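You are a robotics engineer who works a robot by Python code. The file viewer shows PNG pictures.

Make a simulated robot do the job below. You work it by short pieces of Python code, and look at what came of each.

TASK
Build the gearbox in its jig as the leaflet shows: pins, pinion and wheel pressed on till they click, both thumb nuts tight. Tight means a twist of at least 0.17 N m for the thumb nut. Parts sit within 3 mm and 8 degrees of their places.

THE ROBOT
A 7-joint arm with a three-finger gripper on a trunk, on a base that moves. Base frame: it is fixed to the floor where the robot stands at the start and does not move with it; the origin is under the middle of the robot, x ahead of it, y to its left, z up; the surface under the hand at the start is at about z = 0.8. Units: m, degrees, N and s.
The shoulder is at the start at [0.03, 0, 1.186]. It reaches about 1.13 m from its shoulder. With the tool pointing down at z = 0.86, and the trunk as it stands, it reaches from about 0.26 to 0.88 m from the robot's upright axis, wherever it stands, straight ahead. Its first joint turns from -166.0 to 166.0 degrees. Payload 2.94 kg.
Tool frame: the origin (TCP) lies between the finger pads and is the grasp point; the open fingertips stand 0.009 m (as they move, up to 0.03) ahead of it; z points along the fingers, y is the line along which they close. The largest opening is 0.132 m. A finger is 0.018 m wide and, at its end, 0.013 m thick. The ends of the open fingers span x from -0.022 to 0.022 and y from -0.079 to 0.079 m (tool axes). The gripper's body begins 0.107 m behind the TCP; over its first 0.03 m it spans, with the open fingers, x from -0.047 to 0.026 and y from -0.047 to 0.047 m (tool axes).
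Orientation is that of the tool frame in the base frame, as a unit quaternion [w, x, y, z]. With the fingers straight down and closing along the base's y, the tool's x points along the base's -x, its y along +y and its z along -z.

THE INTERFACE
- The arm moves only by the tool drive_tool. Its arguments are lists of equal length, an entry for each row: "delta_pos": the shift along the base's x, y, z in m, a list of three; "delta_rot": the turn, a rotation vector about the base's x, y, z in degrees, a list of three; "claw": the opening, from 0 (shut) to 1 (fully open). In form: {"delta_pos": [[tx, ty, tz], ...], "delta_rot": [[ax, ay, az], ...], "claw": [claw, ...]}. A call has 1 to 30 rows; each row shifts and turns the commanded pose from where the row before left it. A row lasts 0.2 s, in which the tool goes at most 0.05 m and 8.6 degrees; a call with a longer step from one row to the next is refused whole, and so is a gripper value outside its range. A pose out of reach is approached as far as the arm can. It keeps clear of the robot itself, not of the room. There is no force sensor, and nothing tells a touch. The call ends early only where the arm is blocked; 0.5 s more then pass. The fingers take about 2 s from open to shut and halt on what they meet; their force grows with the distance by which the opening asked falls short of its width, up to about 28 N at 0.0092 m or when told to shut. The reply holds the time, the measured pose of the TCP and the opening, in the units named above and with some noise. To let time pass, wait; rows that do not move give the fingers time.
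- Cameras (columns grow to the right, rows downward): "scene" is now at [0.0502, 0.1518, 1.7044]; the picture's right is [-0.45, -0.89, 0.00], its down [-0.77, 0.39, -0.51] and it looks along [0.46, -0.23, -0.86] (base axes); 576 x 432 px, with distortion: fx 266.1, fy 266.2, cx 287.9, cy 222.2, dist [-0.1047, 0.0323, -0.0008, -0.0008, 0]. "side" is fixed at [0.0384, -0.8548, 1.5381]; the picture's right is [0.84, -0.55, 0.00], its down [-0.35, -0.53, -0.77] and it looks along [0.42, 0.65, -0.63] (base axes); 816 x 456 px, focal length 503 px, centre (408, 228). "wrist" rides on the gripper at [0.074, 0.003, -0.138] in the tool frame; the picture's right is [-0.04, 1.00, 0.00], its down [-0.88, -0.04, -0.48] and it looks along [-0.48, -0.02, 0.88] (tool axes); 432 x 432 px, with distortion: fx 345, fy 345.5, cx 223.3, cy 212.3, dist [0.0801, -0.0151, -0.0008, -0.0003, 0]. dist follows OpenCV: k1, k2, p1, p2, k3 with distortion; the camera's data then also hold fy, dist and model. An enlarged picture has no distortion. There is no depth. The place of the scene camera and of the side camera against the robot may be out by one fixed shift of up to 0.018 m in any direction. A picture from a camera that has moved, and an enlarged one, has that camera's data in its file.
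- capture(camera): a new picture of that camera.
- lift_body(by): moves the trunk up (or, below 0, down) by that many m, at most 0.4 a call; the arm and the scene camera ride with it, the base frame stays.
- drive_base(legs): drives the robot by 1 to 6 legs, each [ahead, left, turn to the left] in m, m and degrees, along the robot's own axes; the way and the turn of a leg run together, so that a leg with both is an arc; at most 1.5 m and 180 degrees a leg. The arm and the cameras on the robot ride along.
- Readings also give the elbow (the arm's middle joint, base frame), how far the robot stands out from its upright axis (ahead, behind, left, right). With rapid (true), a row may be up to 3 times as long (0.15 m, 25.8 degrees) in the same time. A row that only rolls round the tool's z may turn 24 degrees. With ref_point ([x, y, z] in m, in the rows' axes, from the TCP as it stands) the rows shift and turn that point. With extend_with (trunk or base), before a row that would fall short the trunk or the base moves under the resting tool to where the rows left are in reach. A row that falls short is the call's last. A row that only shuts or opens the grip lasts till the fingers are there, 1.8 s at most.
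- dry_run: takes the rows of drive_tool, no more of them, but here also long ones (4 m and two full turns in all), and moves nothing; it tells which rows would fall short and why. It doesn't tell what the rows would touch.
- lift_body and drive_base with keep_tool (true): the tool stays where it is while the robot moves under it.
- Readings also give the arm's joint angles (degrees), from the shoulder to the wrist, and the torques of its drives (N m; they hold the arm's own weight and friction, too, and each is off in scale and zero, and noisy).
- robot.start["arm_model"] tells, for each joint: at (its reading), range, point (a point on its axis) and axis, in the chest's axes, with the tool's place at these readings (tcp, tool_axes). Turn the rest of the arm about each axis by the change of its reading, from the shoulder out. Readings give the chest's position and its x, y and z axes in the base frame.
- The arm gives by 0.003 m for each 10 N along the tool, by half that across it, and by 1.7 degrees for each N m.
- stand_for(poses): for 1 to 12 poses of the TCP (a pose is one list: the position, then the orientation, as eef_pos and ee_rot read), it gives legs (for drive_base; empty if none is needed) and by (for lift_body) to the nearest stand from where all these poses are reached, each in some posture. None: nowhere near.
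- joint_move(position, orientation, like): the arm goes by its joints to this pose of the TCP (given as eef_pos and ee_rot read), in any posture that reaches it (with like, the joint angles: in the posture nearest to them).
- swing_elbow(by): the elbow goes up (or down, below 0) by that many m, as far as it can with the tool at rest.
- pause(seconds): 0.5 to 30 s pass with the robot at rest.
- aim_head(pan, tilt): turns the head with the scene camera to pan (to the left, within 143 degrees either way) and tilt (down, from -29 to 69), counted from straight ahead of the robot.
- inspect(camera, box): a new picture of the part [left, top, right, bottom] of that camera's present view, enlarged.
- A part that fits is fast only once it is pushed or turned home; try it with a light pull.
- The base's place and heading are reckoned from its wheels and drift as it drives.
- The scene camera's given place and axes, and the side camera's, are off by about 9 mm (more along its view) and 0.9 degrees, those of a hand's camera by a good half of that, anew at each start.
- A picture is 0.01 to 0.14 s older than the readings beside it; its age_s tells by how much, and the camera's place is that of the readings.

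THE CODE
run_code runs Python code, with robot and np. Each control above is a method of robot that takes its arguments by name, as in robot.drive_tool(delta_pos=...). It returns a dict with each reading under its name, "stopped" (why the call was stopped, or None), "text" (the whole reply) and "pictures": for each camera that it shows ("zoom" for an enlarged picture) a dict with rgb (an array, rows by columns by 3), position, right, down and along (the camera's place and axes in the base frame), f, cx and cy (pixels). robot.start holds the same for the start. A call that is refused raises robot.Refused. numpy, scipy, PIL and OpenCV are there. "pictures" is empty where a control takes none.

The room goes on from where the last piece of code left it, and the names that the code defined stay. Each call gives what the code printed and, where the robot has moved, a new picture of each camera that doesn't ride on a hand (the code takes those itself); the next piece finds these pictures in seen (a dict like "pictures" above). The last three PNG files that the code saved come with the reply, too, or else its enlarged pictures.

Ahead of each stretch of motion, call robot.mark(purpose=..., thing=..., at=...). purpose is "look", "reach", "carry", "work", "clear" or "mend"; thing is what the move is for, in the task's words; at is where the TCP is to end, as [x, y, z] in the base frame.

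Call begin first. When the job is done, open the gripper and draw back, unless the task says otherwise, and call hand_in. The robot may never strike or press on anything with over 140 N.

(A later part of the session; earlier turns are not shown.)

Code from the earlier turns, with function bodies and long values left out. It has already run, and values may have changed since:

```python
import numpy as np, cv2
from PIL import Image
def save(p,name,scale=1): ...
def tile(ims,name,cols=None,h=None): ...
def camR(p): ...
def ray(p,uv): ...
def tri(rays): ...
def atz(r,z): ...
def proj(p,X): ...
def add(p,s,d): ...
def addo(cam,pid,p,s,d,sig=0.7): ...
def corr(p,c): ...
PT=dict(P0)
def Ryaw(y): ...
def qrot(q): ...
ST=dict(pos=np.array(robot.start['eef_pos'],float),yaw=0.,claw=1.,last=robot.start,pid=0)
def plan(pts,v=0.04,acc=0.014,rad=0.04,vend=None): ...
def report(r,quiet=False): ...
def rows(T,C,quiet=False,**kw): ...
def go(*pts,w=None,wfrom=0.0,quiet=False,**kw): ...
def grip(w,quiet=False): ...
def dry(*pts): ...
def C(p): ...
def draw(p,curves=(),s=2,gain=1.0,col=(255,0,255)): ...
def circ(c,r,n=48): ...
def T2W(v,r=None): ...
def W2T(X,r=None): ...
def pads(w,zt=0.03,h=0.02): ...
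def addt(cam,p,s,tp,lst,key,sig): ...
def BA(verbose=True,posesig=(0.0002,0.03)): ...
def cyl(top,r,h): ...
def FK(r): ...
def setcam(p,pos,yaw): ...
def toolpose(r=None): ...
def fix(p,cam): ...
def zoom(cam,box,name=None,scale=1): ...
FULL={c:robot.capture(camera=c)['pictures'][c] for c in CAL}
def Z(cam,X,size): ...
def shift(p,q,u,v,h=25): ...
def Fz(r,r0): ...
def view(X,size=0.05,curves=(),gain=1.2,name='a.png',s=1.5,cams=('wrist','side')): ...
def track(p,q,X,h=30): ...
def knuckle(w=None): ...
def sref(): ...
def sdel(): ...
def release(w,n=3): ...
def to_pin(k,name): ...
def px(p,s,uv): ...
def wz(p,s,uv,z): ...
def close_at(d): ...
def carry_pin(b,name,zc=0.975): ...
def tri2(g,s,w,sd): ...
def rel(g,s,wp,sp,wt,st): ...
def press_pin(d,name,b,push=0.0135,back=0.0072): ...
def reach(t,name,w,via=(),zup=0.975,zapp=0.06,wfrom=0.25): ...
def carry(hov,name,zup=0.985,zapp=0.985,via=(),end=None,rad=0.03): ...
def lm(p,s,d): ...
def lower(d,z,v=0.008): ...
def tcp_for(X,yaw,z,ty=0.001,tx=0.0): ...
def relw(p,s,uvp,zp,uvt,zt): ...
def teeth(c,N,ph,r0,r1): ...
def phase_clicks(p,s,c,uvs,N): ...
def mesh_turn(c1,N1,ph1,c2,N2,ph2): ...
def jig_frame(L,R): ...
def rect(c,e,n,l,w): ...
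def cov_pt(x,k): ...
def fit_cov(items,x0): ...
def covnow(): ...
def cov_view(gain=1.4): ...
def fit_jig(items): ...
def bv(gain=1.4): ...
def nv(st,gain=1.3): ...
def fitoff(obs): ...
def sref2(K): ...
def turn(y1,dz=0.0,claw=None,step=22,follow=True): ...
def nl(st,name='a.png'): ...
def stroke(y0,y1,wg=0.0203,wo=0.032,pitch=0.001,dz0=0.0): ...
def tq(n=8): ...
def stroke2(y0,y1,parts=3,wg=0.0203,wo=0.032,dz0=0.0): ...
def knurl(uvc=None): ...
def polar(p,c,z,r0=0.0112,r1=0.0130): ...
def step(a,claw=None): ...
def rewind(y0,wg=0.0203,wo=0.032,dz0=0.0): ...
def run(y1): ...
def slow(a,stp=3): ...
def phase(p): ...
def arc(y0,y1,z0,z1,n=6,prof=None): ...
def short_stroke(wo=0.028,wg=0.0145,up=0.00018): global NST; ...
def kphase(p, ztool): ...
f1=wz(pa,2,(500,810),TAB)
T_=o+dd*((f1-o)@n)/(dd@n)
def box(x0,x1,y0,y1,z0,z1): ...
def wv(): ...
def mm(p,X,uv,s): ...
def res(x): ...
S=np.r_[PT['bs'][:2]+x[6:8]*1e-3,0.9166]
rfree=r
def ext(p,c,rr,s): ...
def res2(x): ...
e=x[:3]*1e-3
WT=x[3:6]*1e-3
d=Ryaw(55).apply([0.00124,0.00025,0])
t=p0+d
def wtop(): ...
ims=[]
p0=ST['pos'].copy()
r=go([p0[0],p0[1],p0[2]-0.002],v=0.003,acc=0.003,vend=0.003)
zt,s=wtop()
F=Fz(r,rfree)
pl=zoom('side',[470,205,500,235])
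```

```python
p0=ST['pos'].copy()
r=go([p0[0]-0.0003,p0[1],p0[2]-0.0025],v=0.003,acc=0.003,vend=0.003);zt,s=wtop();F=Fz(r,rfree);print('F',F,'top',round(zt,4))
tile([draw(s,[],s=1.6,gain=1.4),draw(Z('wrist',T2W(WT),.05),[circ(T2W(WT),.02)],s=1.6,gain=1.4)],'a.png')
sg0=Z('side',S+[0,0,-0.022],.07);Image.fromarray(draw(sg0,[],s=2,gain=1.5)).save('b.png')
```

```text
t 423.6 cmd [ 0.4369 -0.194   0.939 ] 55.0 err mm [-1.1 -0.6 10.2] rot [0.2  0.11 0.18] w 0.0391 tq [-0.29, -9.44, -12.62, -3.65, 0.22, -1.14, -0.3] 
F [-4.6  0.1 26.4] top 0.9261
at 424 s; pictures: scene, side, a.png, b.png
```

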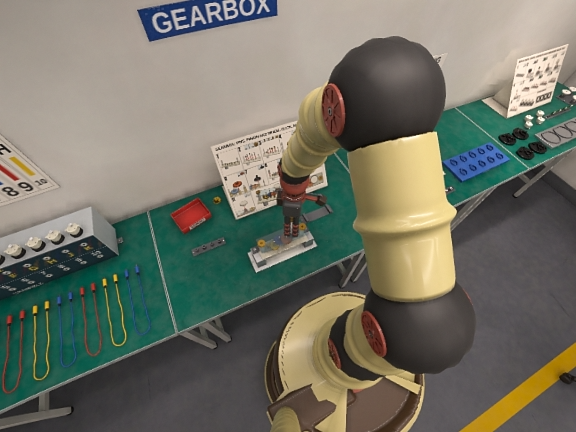

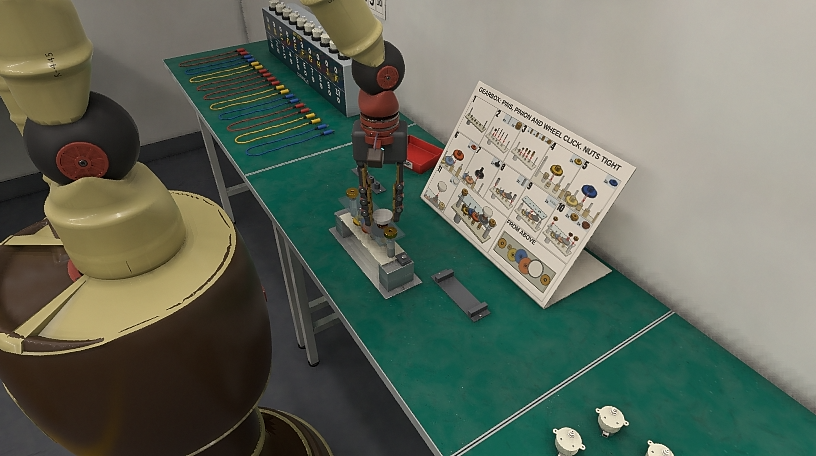

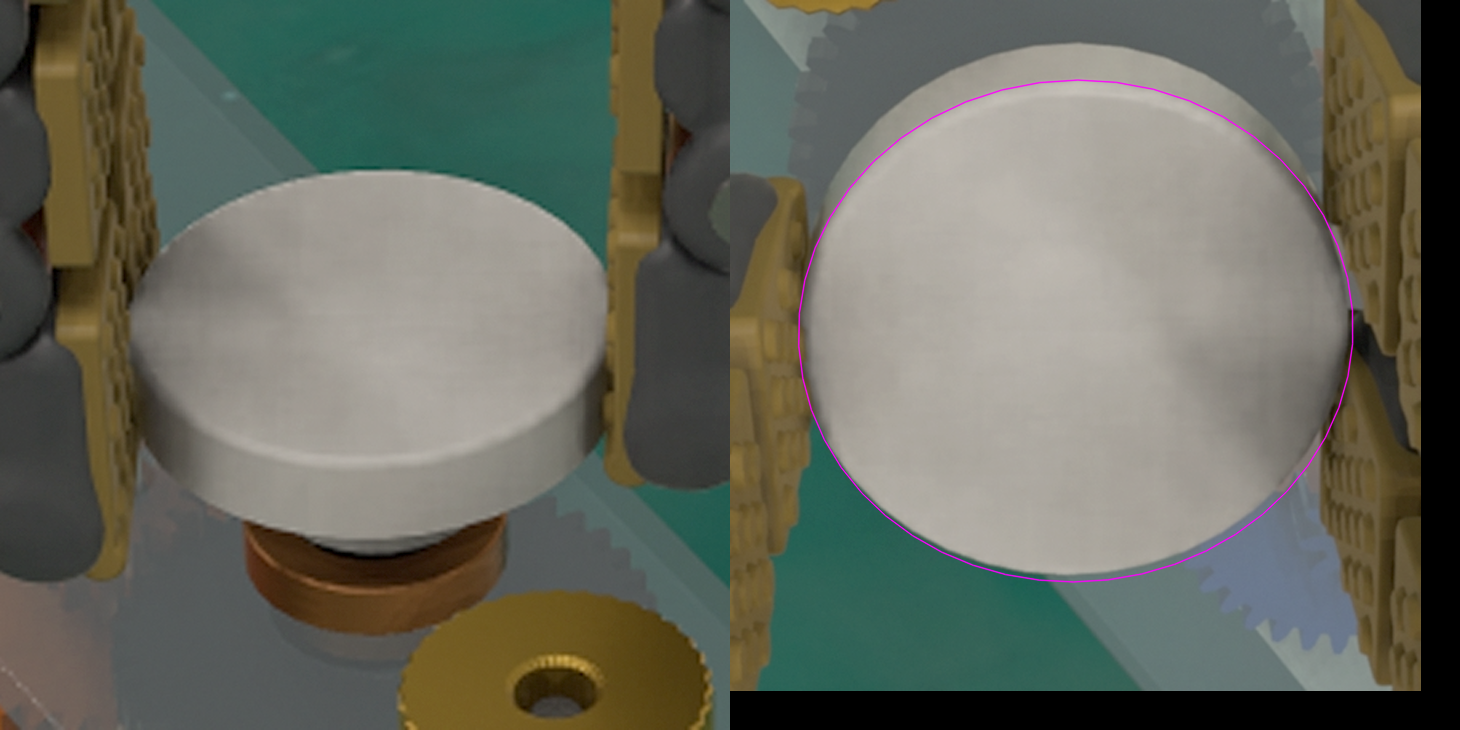

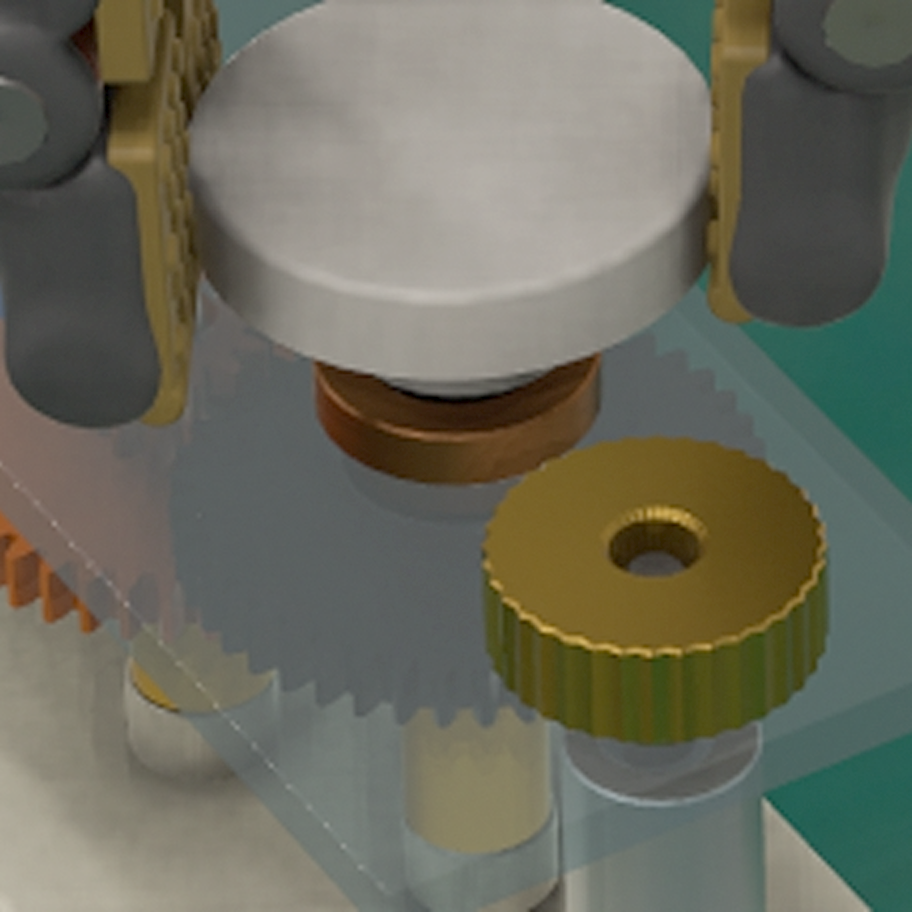

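```python
r=go([0.4373,-0.194,0.9515],v=0.004,acc=0.003,vend=0.003);zt,s=wtop();F=Fz(r,rfree);print('F',F,'top',round(zt,4))
sg1=Z('side',S+[0,0,-0.022],.07);tile([draw(sg0,[],s=1.7,gain=1.5),draw(sg1,[],s=1.7,gain=1.5)],'a.png')
```

```text
t 424.9 cmd [ 0.4373 -0.194   0.9515] 55.0 err mm [-1.5 -1.7  2.3] rot [ 0.21 -0.15  0.18] w 0.0391 tq [0.39, -18.14, -22.4, -7.71, 0.15, 0.22, -0.27] 
F [ 0.3  0.6 -0.3] top 0.9289
at 425 s; pictures: scene, side, a.png
```

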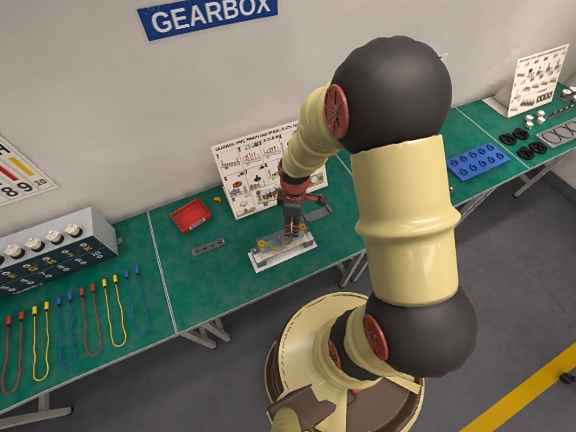

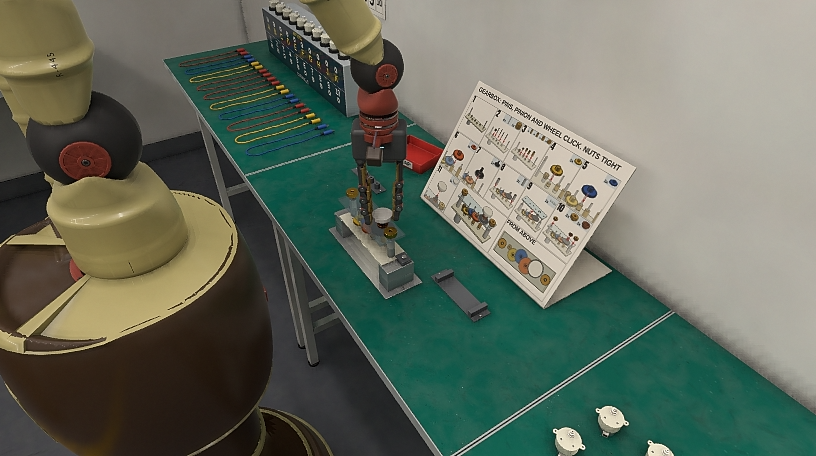

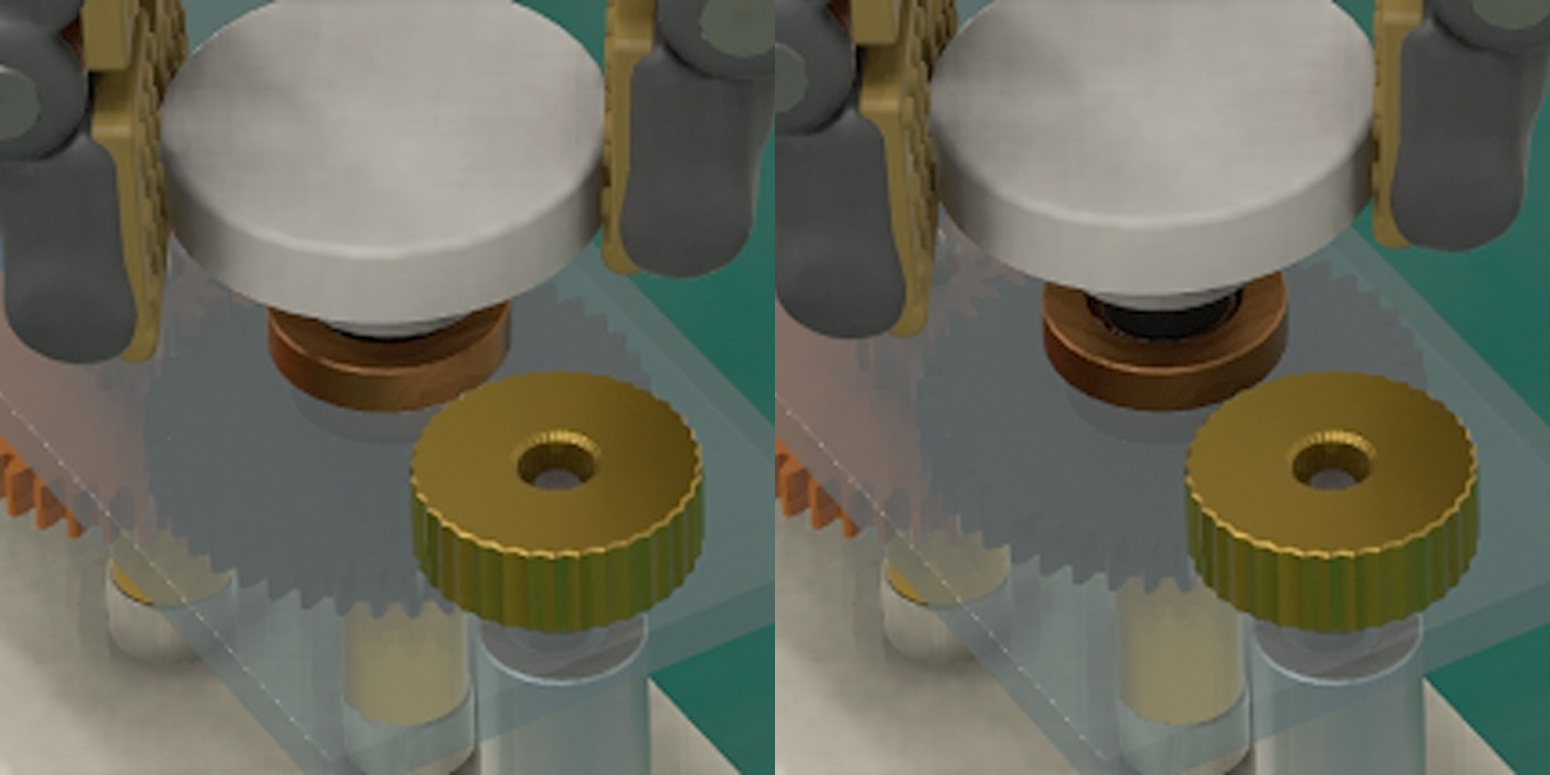

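```python
r=go([0.4373,-0.194,0.9547],v=0.003,acc=0.003,vend=0.003);zt,s=wtop();F=Fz(r,rfree);print('F',F,'top',round(zt,4))
sg2=Z('side',S+[0,0,-0.022],.07);tile([draw(sg1,[],s=1.7,gain=1.5),draw(sg2,[],s=1.7,gain=1.5)],'a.png')
```

```text
t 425.9 cmd [ 0.4373 -0.194   0.9547] 55.0 err mm [-1.1 -0.1  2.4] rot [ 0.15 -0.05  0.18] w 0.0391 tq [0.69, -17.32, -22.3, -7.89, 0.23, 0.33, -0.35] 
F [0.6 0.7 0.2] top 0.9333
at 426 s; pictures: scene, side, a.png
```

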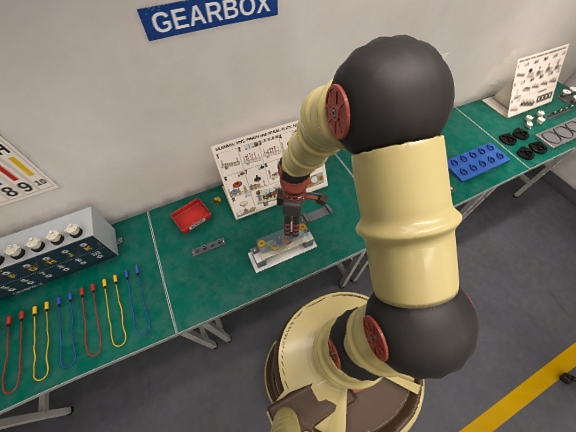

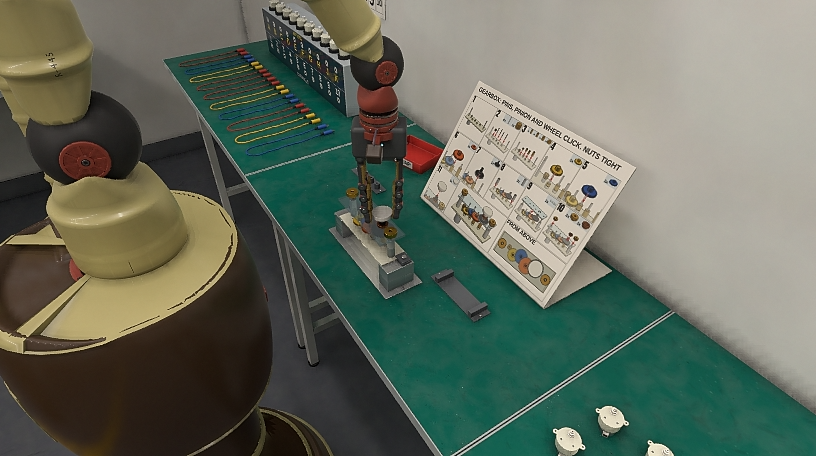

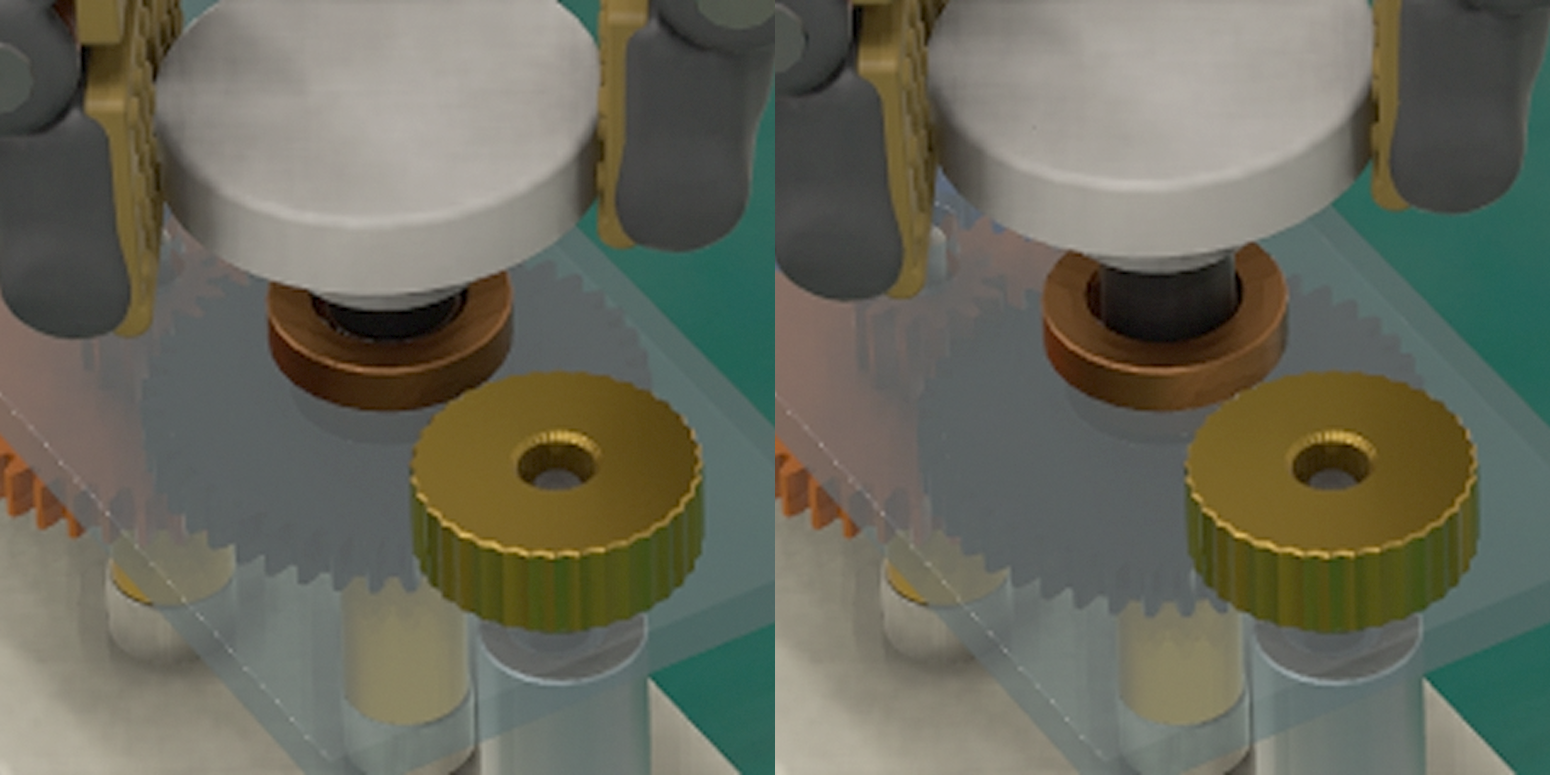

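```python
ux=np.array([-0.031,-1,0.]);ux/=np.linalg.norm(ux);uy=T_-f1;uy-=ux*(uy@ux);uy/=np.linalg.norm(uy);nn=np.cross(ux,uy)
def rectify(p,uvc,size=0.07,n=1000):
    o,dd=ray(C(p),np.array(uvc,float));X0=o+dd*((f1-o)@nn)/(dd@nn)
    a=(np.arange(n)-n/2)*size/n;P=X0+a[None,:,None]*ux-a[:,None,None]*uy
    uv=(proj(C(p),P.reshape(-1,3))-.5).reshape(n,n,2).astype(np.float32)
    return cv2.remap(p['rgb'],uv[...,0],uv[...,1],cv2.INTER_CUBIC)
pl=zoom('side',[460,195,510,245])
o,dd=ray(C(fix(dict(FULL['side']),'side')),np.array([486.5,219.]));uvc=proj(C(pl),o+dd)
R1=rectify(pl,uvc,0.075,1100);Image.fromarray(R1).save('a.png')
Image.fromarray(draw(sg0,[],s=2.6,gain=1.5)).save('b.png')
```

```text
at 426 s; pictures: a.png, b.png
```

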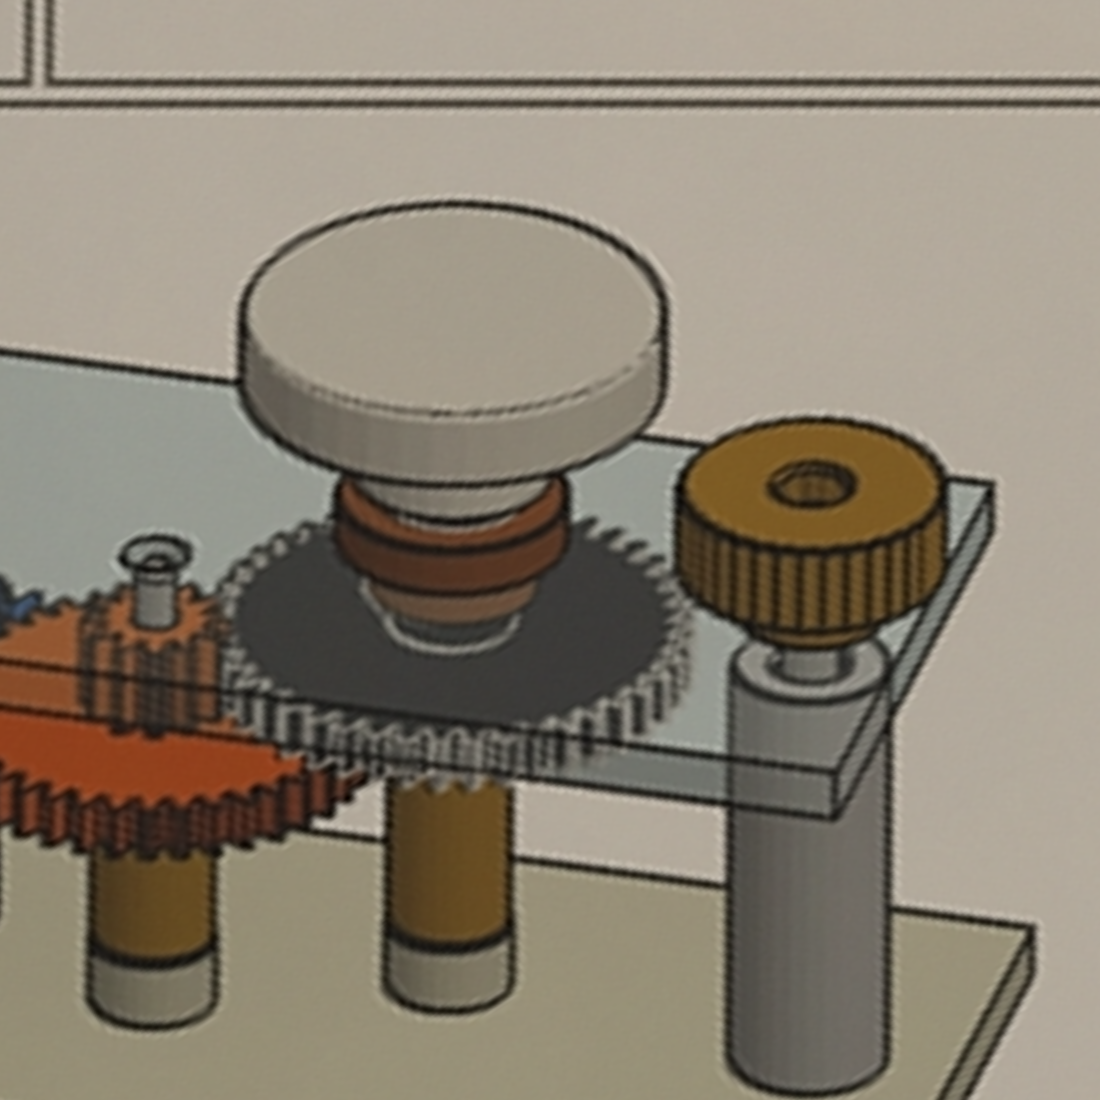

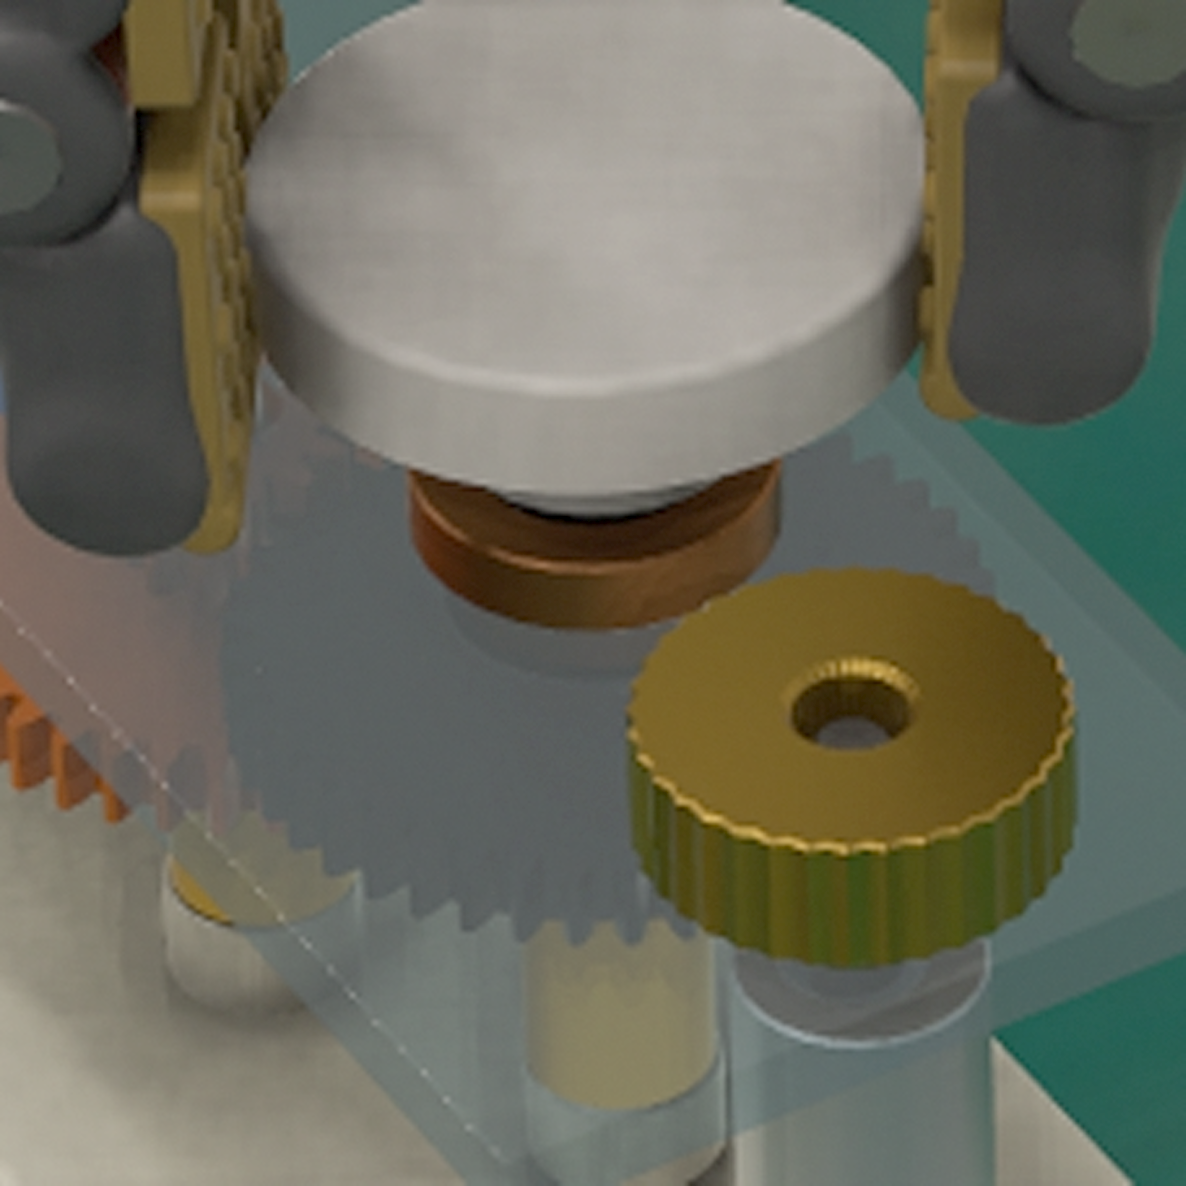

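```python
robot.mark(purpose='mend',thing='wheel',at=[0.4374,-0.1942,0.9485])
r=go([0.4374,-0.1942,0.9635],v=0.006,acc=0.004,vend=0.004);rfree2=r;zt,s=wtop();print('F',Fz(r,rfree),'top',round(zt,4))
cur=[circ(T2W(WT),.02),PT['nB']-e]
g=[Z('wrist',T2W(WT),.06),Z('wrist',PT['nB']-e,.03),Z('side',S+[0,0,0.008],.06)]
tile([draw(g[0],cur,s=1.5,gain=1.4),draw(g[1],cur,s=1.5,gain=1.4)],'a.png')
Image.fromarray(draw(g[2],[circ(S,.006)],s=2.4,gain=1.4)).save('b.png')
```

```text
t 426.8 cmd [ 0.4374 -0.1942  0.9635] 55.0 err mm [-1.7 -1.3  2.6] rot [ 0.15 -0.05  0.18] w 0.0391 tq [-0.23, -16.75, -22.32, -8.1, 0.08, 0.27, -0.33] 
F [ 0.1 -0.1  0.9] top 0.941
at 427 s; pictures: scene, side, a.png, b.png
```

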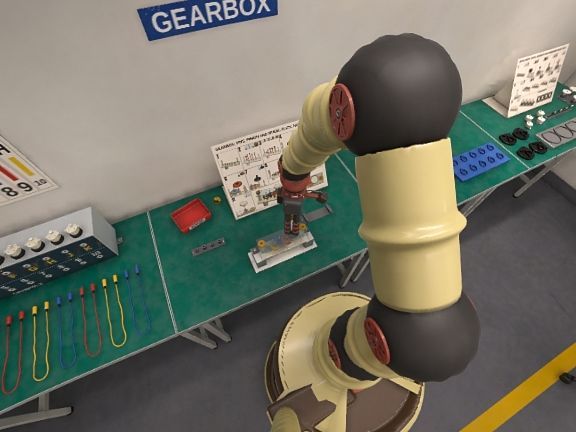

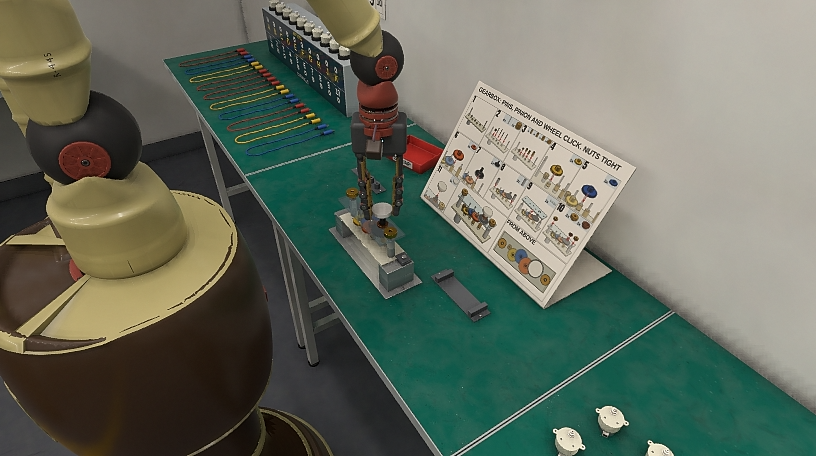

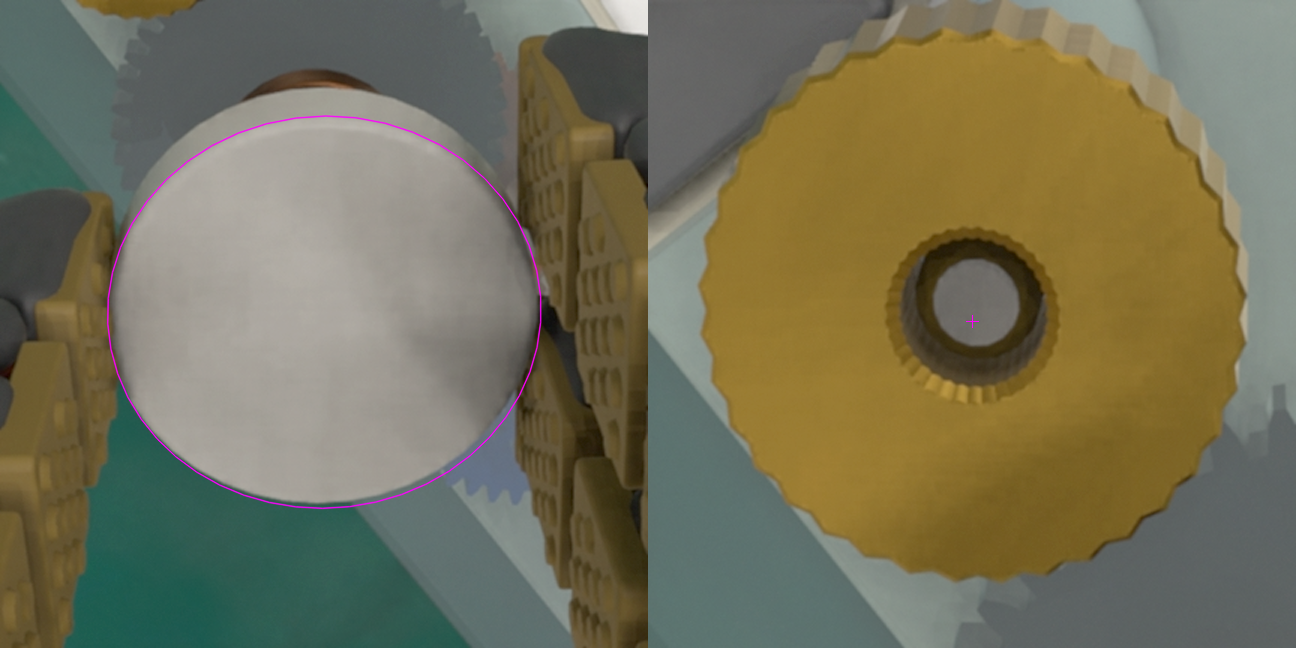

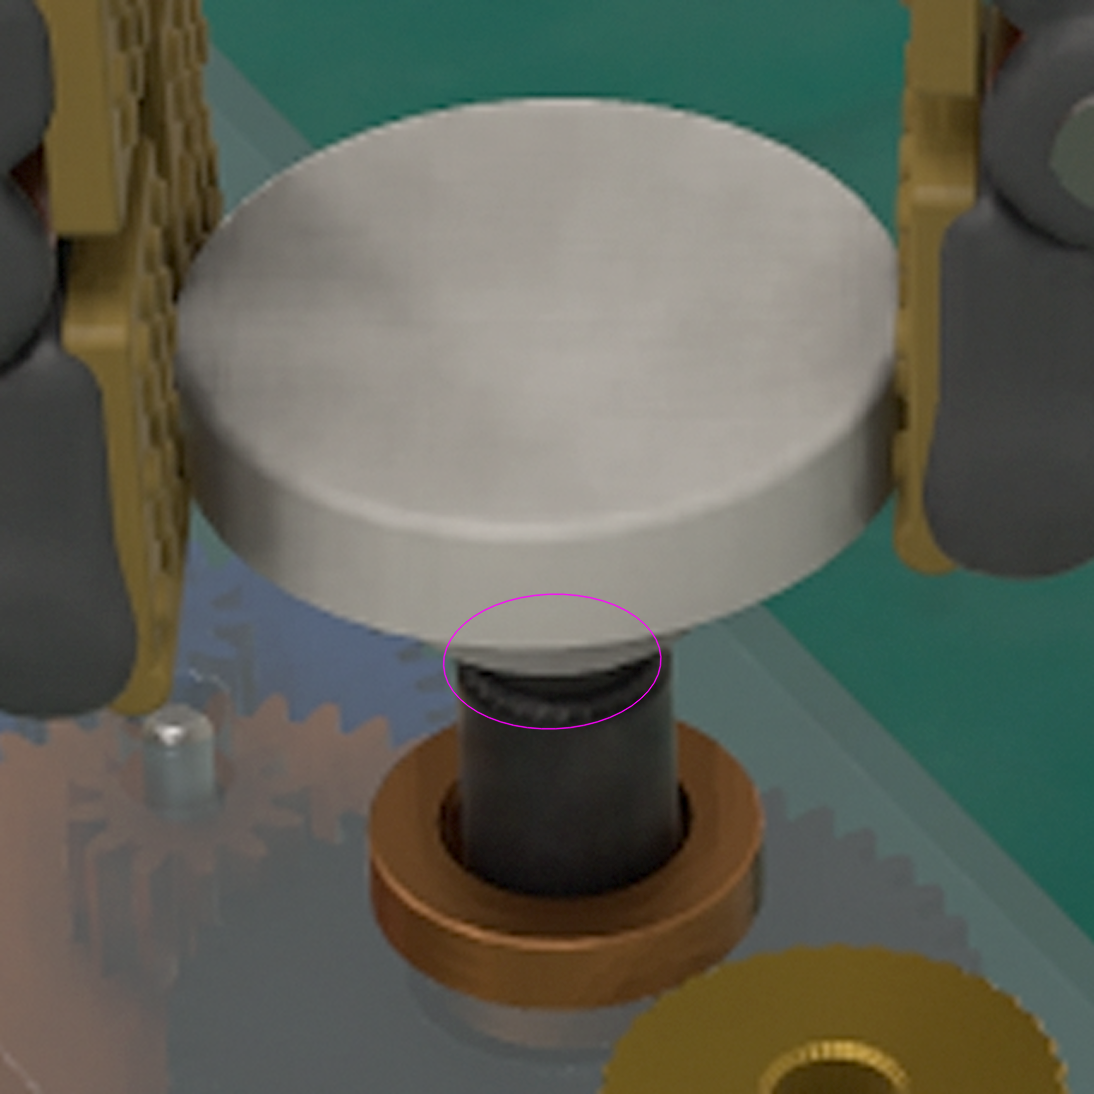

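```python
E=wz(g[0],1.5,(312,70),0.900+0.0011);Wn=wz(g[0],1.5,(323,320),T2W(WT)[2])
print('bush centre x',(W2T(E)[0]-0.011)*1e3,'wheel',W2T(Wn)*1e3)
dx=np.clip(W2T(E)[0]-0.011-W2T(Wn)[0],-0.001,0.001)
d=Ryaw(55).apply([dx,-0.0005,0]);print(d*1e3)
t=ST['pos']+d;XY=t[:2].copy()
robot.mark(purpose='work',thing='wheel',at=[t[0],t[1],0.9465])
r=go([t[0],t[1],0.9605],[t[0],t[1],0.9490],v=0.004,acc=0.003,rad=0.002,vend=0.002);zt,s=wtop();print('F',Fz(r,rfree),'top',round(zt,4))
ims=[draw(s,[],s=1.2,gain=1.4)]
def press_to(z):
    ov=max(0,0.9485-z);r=go([XY[0]-0.16*ov,XY[1]+0.025*ov,z],v=0.003,acc=0.003,vend=0.003);zt,s=wtop();F=Fz(r,rfree);print('F',F,'top',round(zt,4));ims.append(draw(s,[],s=1.2,gain=1.4));return F,zt
for z in (0.9455,0.942,0.9385,0.935):
    F,zt=press_to(z)
    if zt<0.9251 or np.hypot(F[0],F[1])>8: break
ims.append(draw(Z('wrist',T2W(WT),.05),[circ(T2W(WT),.02)],s=1.2,gain=1.4))
tile(ims,'a.png',cols=3)
```

```text
bush centre x -1.2732447454655693 wheel [-0.8306  0.2154 21.3737]
[0.6635 0.0758 0.    ]
t 428.4 cmd [ 0.4381 -0.1941  0.949 ] 55.0 err mm [-2.2 -0.4  2.9] rot [ 0.15 -0.05  0.18] w 0.0391 tq [0.57, -18.23, -22.0, -7.12, 0.17, 0.16, -0.37] 
F [0.3 0.8 0.5] top 0.9273
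t 429.3 cmd [ 0.4376 -0.194   0.9455] 55.0 err mm [-1.3 -1.6  4.3] rot [ 0.15 -0.05  0.18] w 0.0391 tq [-0.04, -15.29, -20.14, -6.91, 0.28, -0.02, -0.4] 
F [-0.9 -0.3  6.5] top 0.9261
t 429.9 cmd [ 0.437 -0.194  0.942] 55.0 err mm [-0.6 -1.9  7.7] rot [0.26 0.   0.18] w 0.0391 tq [0.66, -12.55, -17.04, -5.82, 0.16, -0.58, -0.4] 
F [-2.6  1.4 15.4] top 0.9261
t 430.7 cmd [ 0.4365 -0.1939  0.9385] 55.0 err mm [ 0.  -1.7 11.1] rot [ 0.31 -0.1   0.18] w 0.0391 tq [-0.32, -8.93, -13.09, -4.07, 0.24, -0.9, -0.33] 
F [-4.  -0.1 25.5] top 0.9261
t 431.6 cmd [ 0.4359 -0.1938  0.935 ] 55.0 err mm [ 1.7 -1.4 12.7] rot [ 0.01 -0.51  0.18] w 0.0391 tq [0.42, -8.67, -11.44, -3.04, 0.06, -0.6, -0.42] 
F [-2.7  1.4 26.9] top 0.9259
at 432 s; pictures: scene, side, a.png
```

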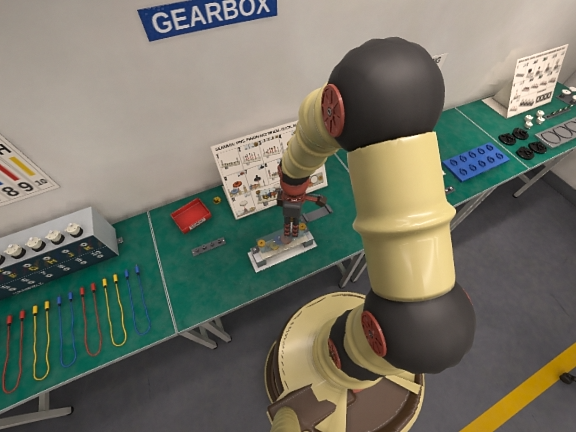

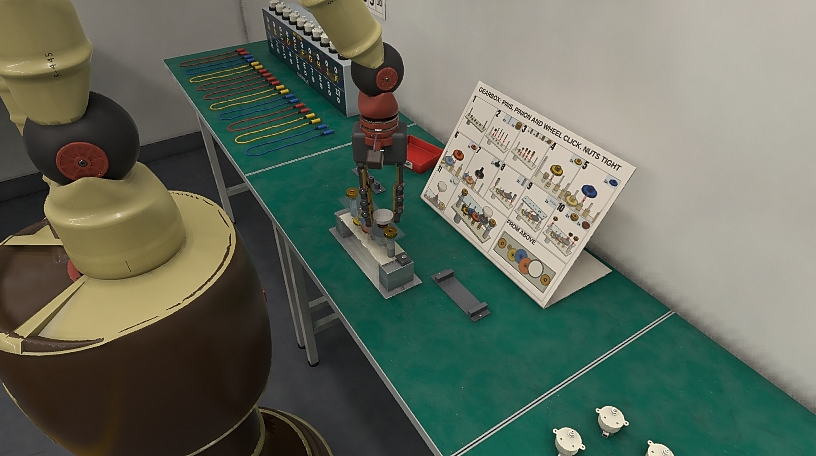

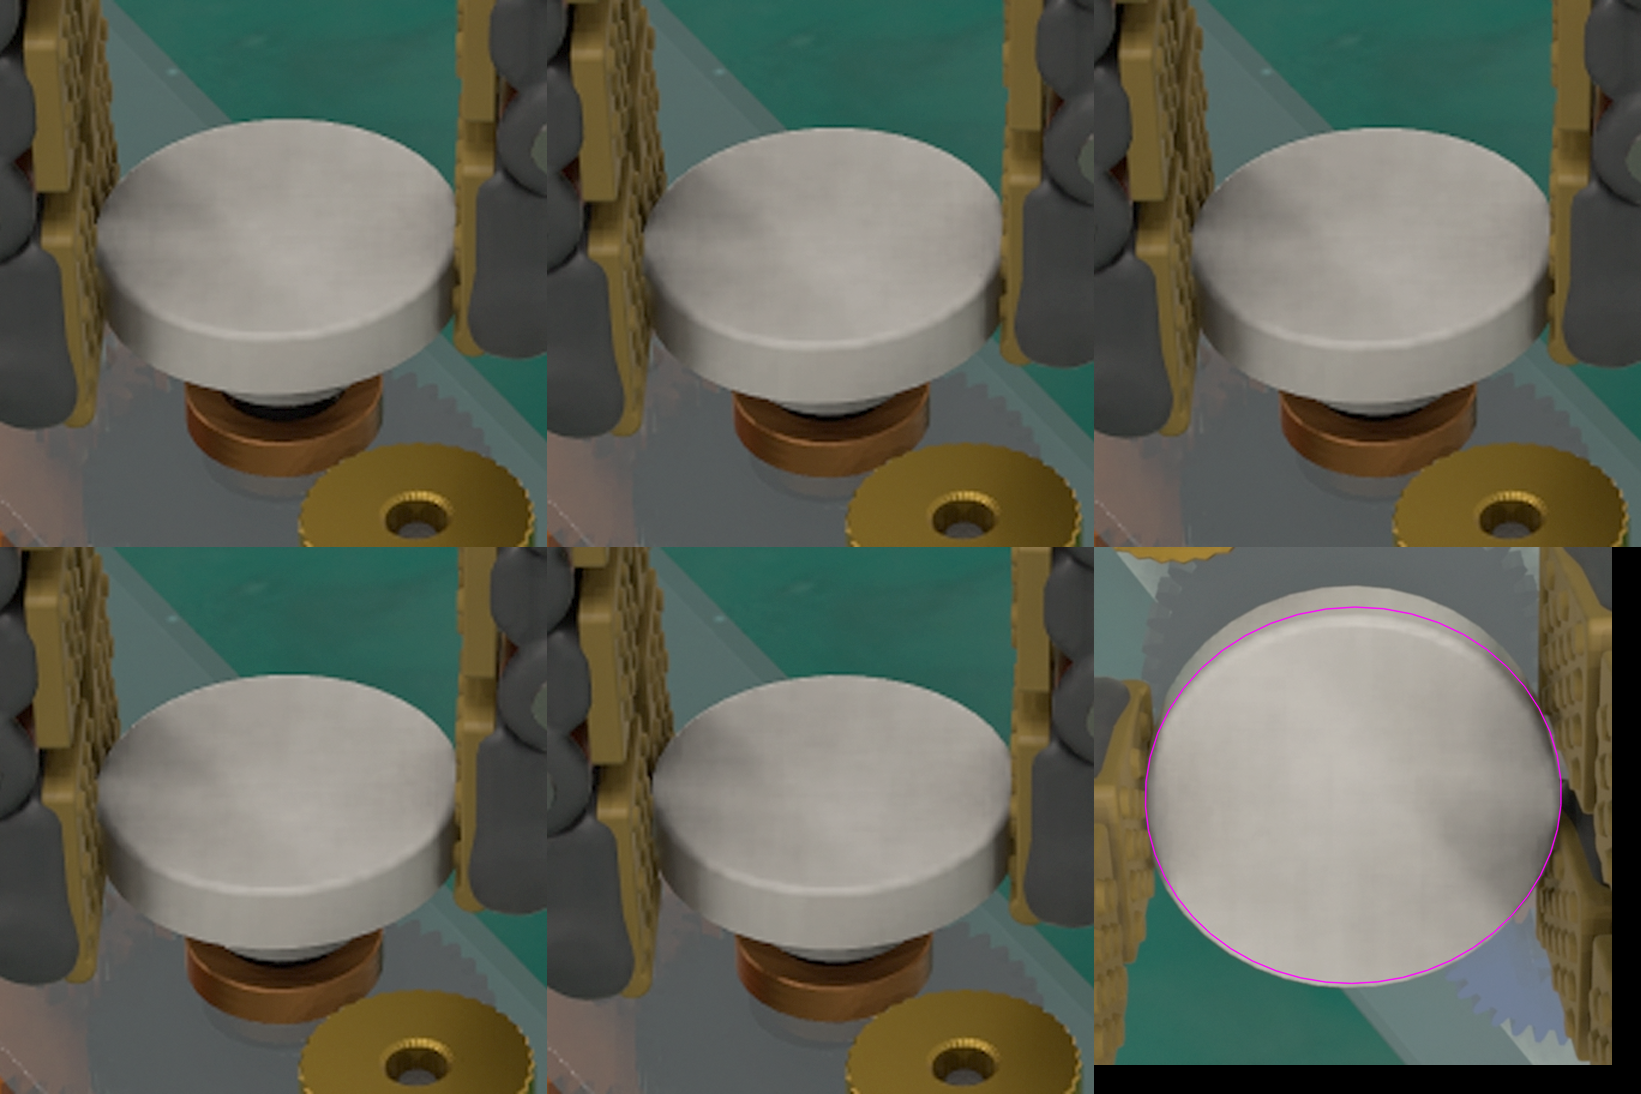

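```python
ims=[]
def lift_to(z,x=None,y=None):
    p=ST['pos'];r=go([p[0] if x is None else x,p[1] if y is None else y,z],v=0.004,acc=0.003,vend=0.003);zt,s=wtop();F=Fz(r,rfree);print('F',F,'top',round(zt,4))
    ims.append(draw(Z('side',S+[0,0,-0.018],.07),[],s=1.2,gain=1.5));return F,zt
F,zt=lift_to(0.9497,0.4378,-0.1941)
for z in (0.9508,0.9518):
    F,zt=lift_to(z)
    if F[2]<-3.5: break
tile(ims,'a.png',cols=3)
```

```text
t 432.8 cmd [ 0.4378 -0.1941  0.9497] 55.0 err mm [-1.1 -1.   1.6] rot [ 0.15 -0.05  0.28] w 0.0391 tq [0.33, -18.81, -22.81, -7.69, 0.14, 0.15, -0.3] 
F [ 0.2  0.5 -1.2] top 0.9286
t 433.2 cmd [ 0.4378 -0.1941  0.9508] 55.0 err mm [-1.2 -1.1  0.6] rot [ 0.11 -0.2   0.28] w 0.0391 tq [0.84, -19.8, -23.45, -7.71, 0.18, 0.43, -0.32] 
F [ 1.4  1.  -4.1] top 0.9293
at 433 s; pictures: scene, side, a.png
```

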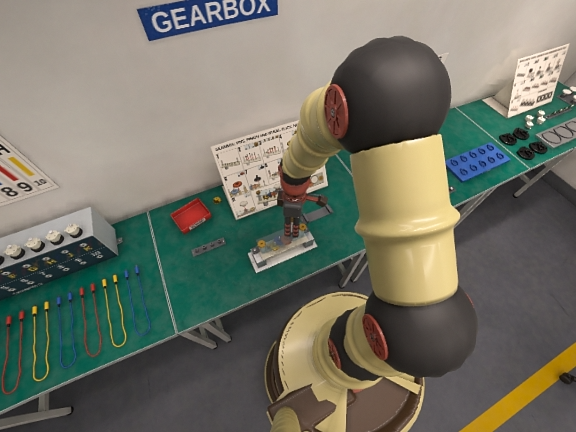

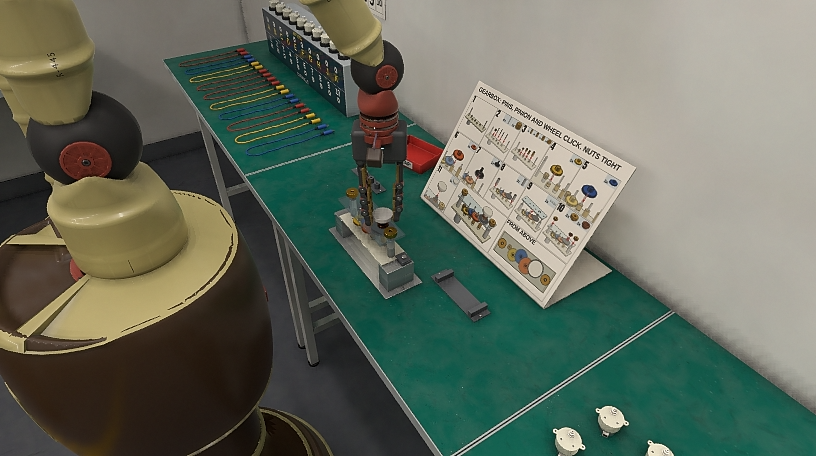

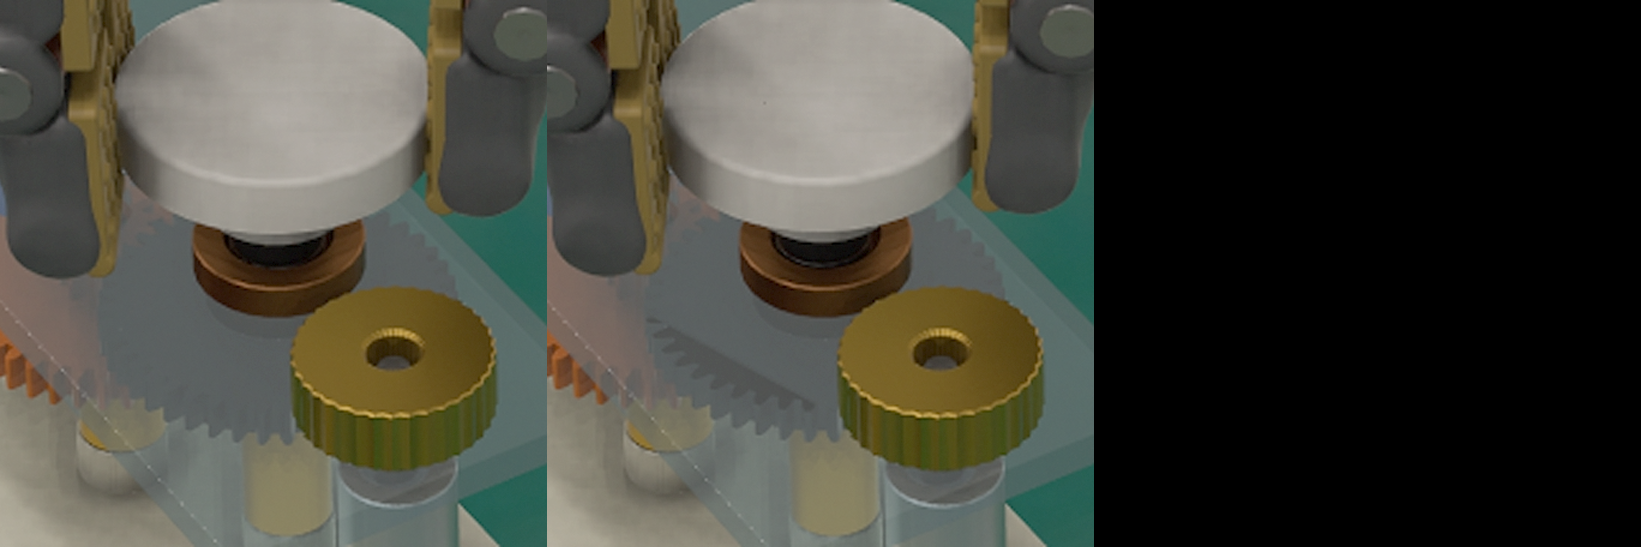

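```python
ims=[]
for z in (0.9516,0.9524,0.9532):
    F,zt=lift_to(z,x=ST['pos'][0]+0.00012)
    if F[2]<-9.5 or F[2]>-2.5: break
tile(ims,'a.png',cols=3)
```

```text
t 434.5 cmd [ 0.4379 -0.1941  0.9516] 55.0 err mm [-1.  -1.1  3. ] rot [0.   0.   0.28] w 0.0391 tq [0.37, -18.1, -22.2, -7.75, 0.21, 0.1, -0.37] 
F [-0.1  0.4  0.4] top 0.9316
at 435 s; pictures: scene, side, a.png
```

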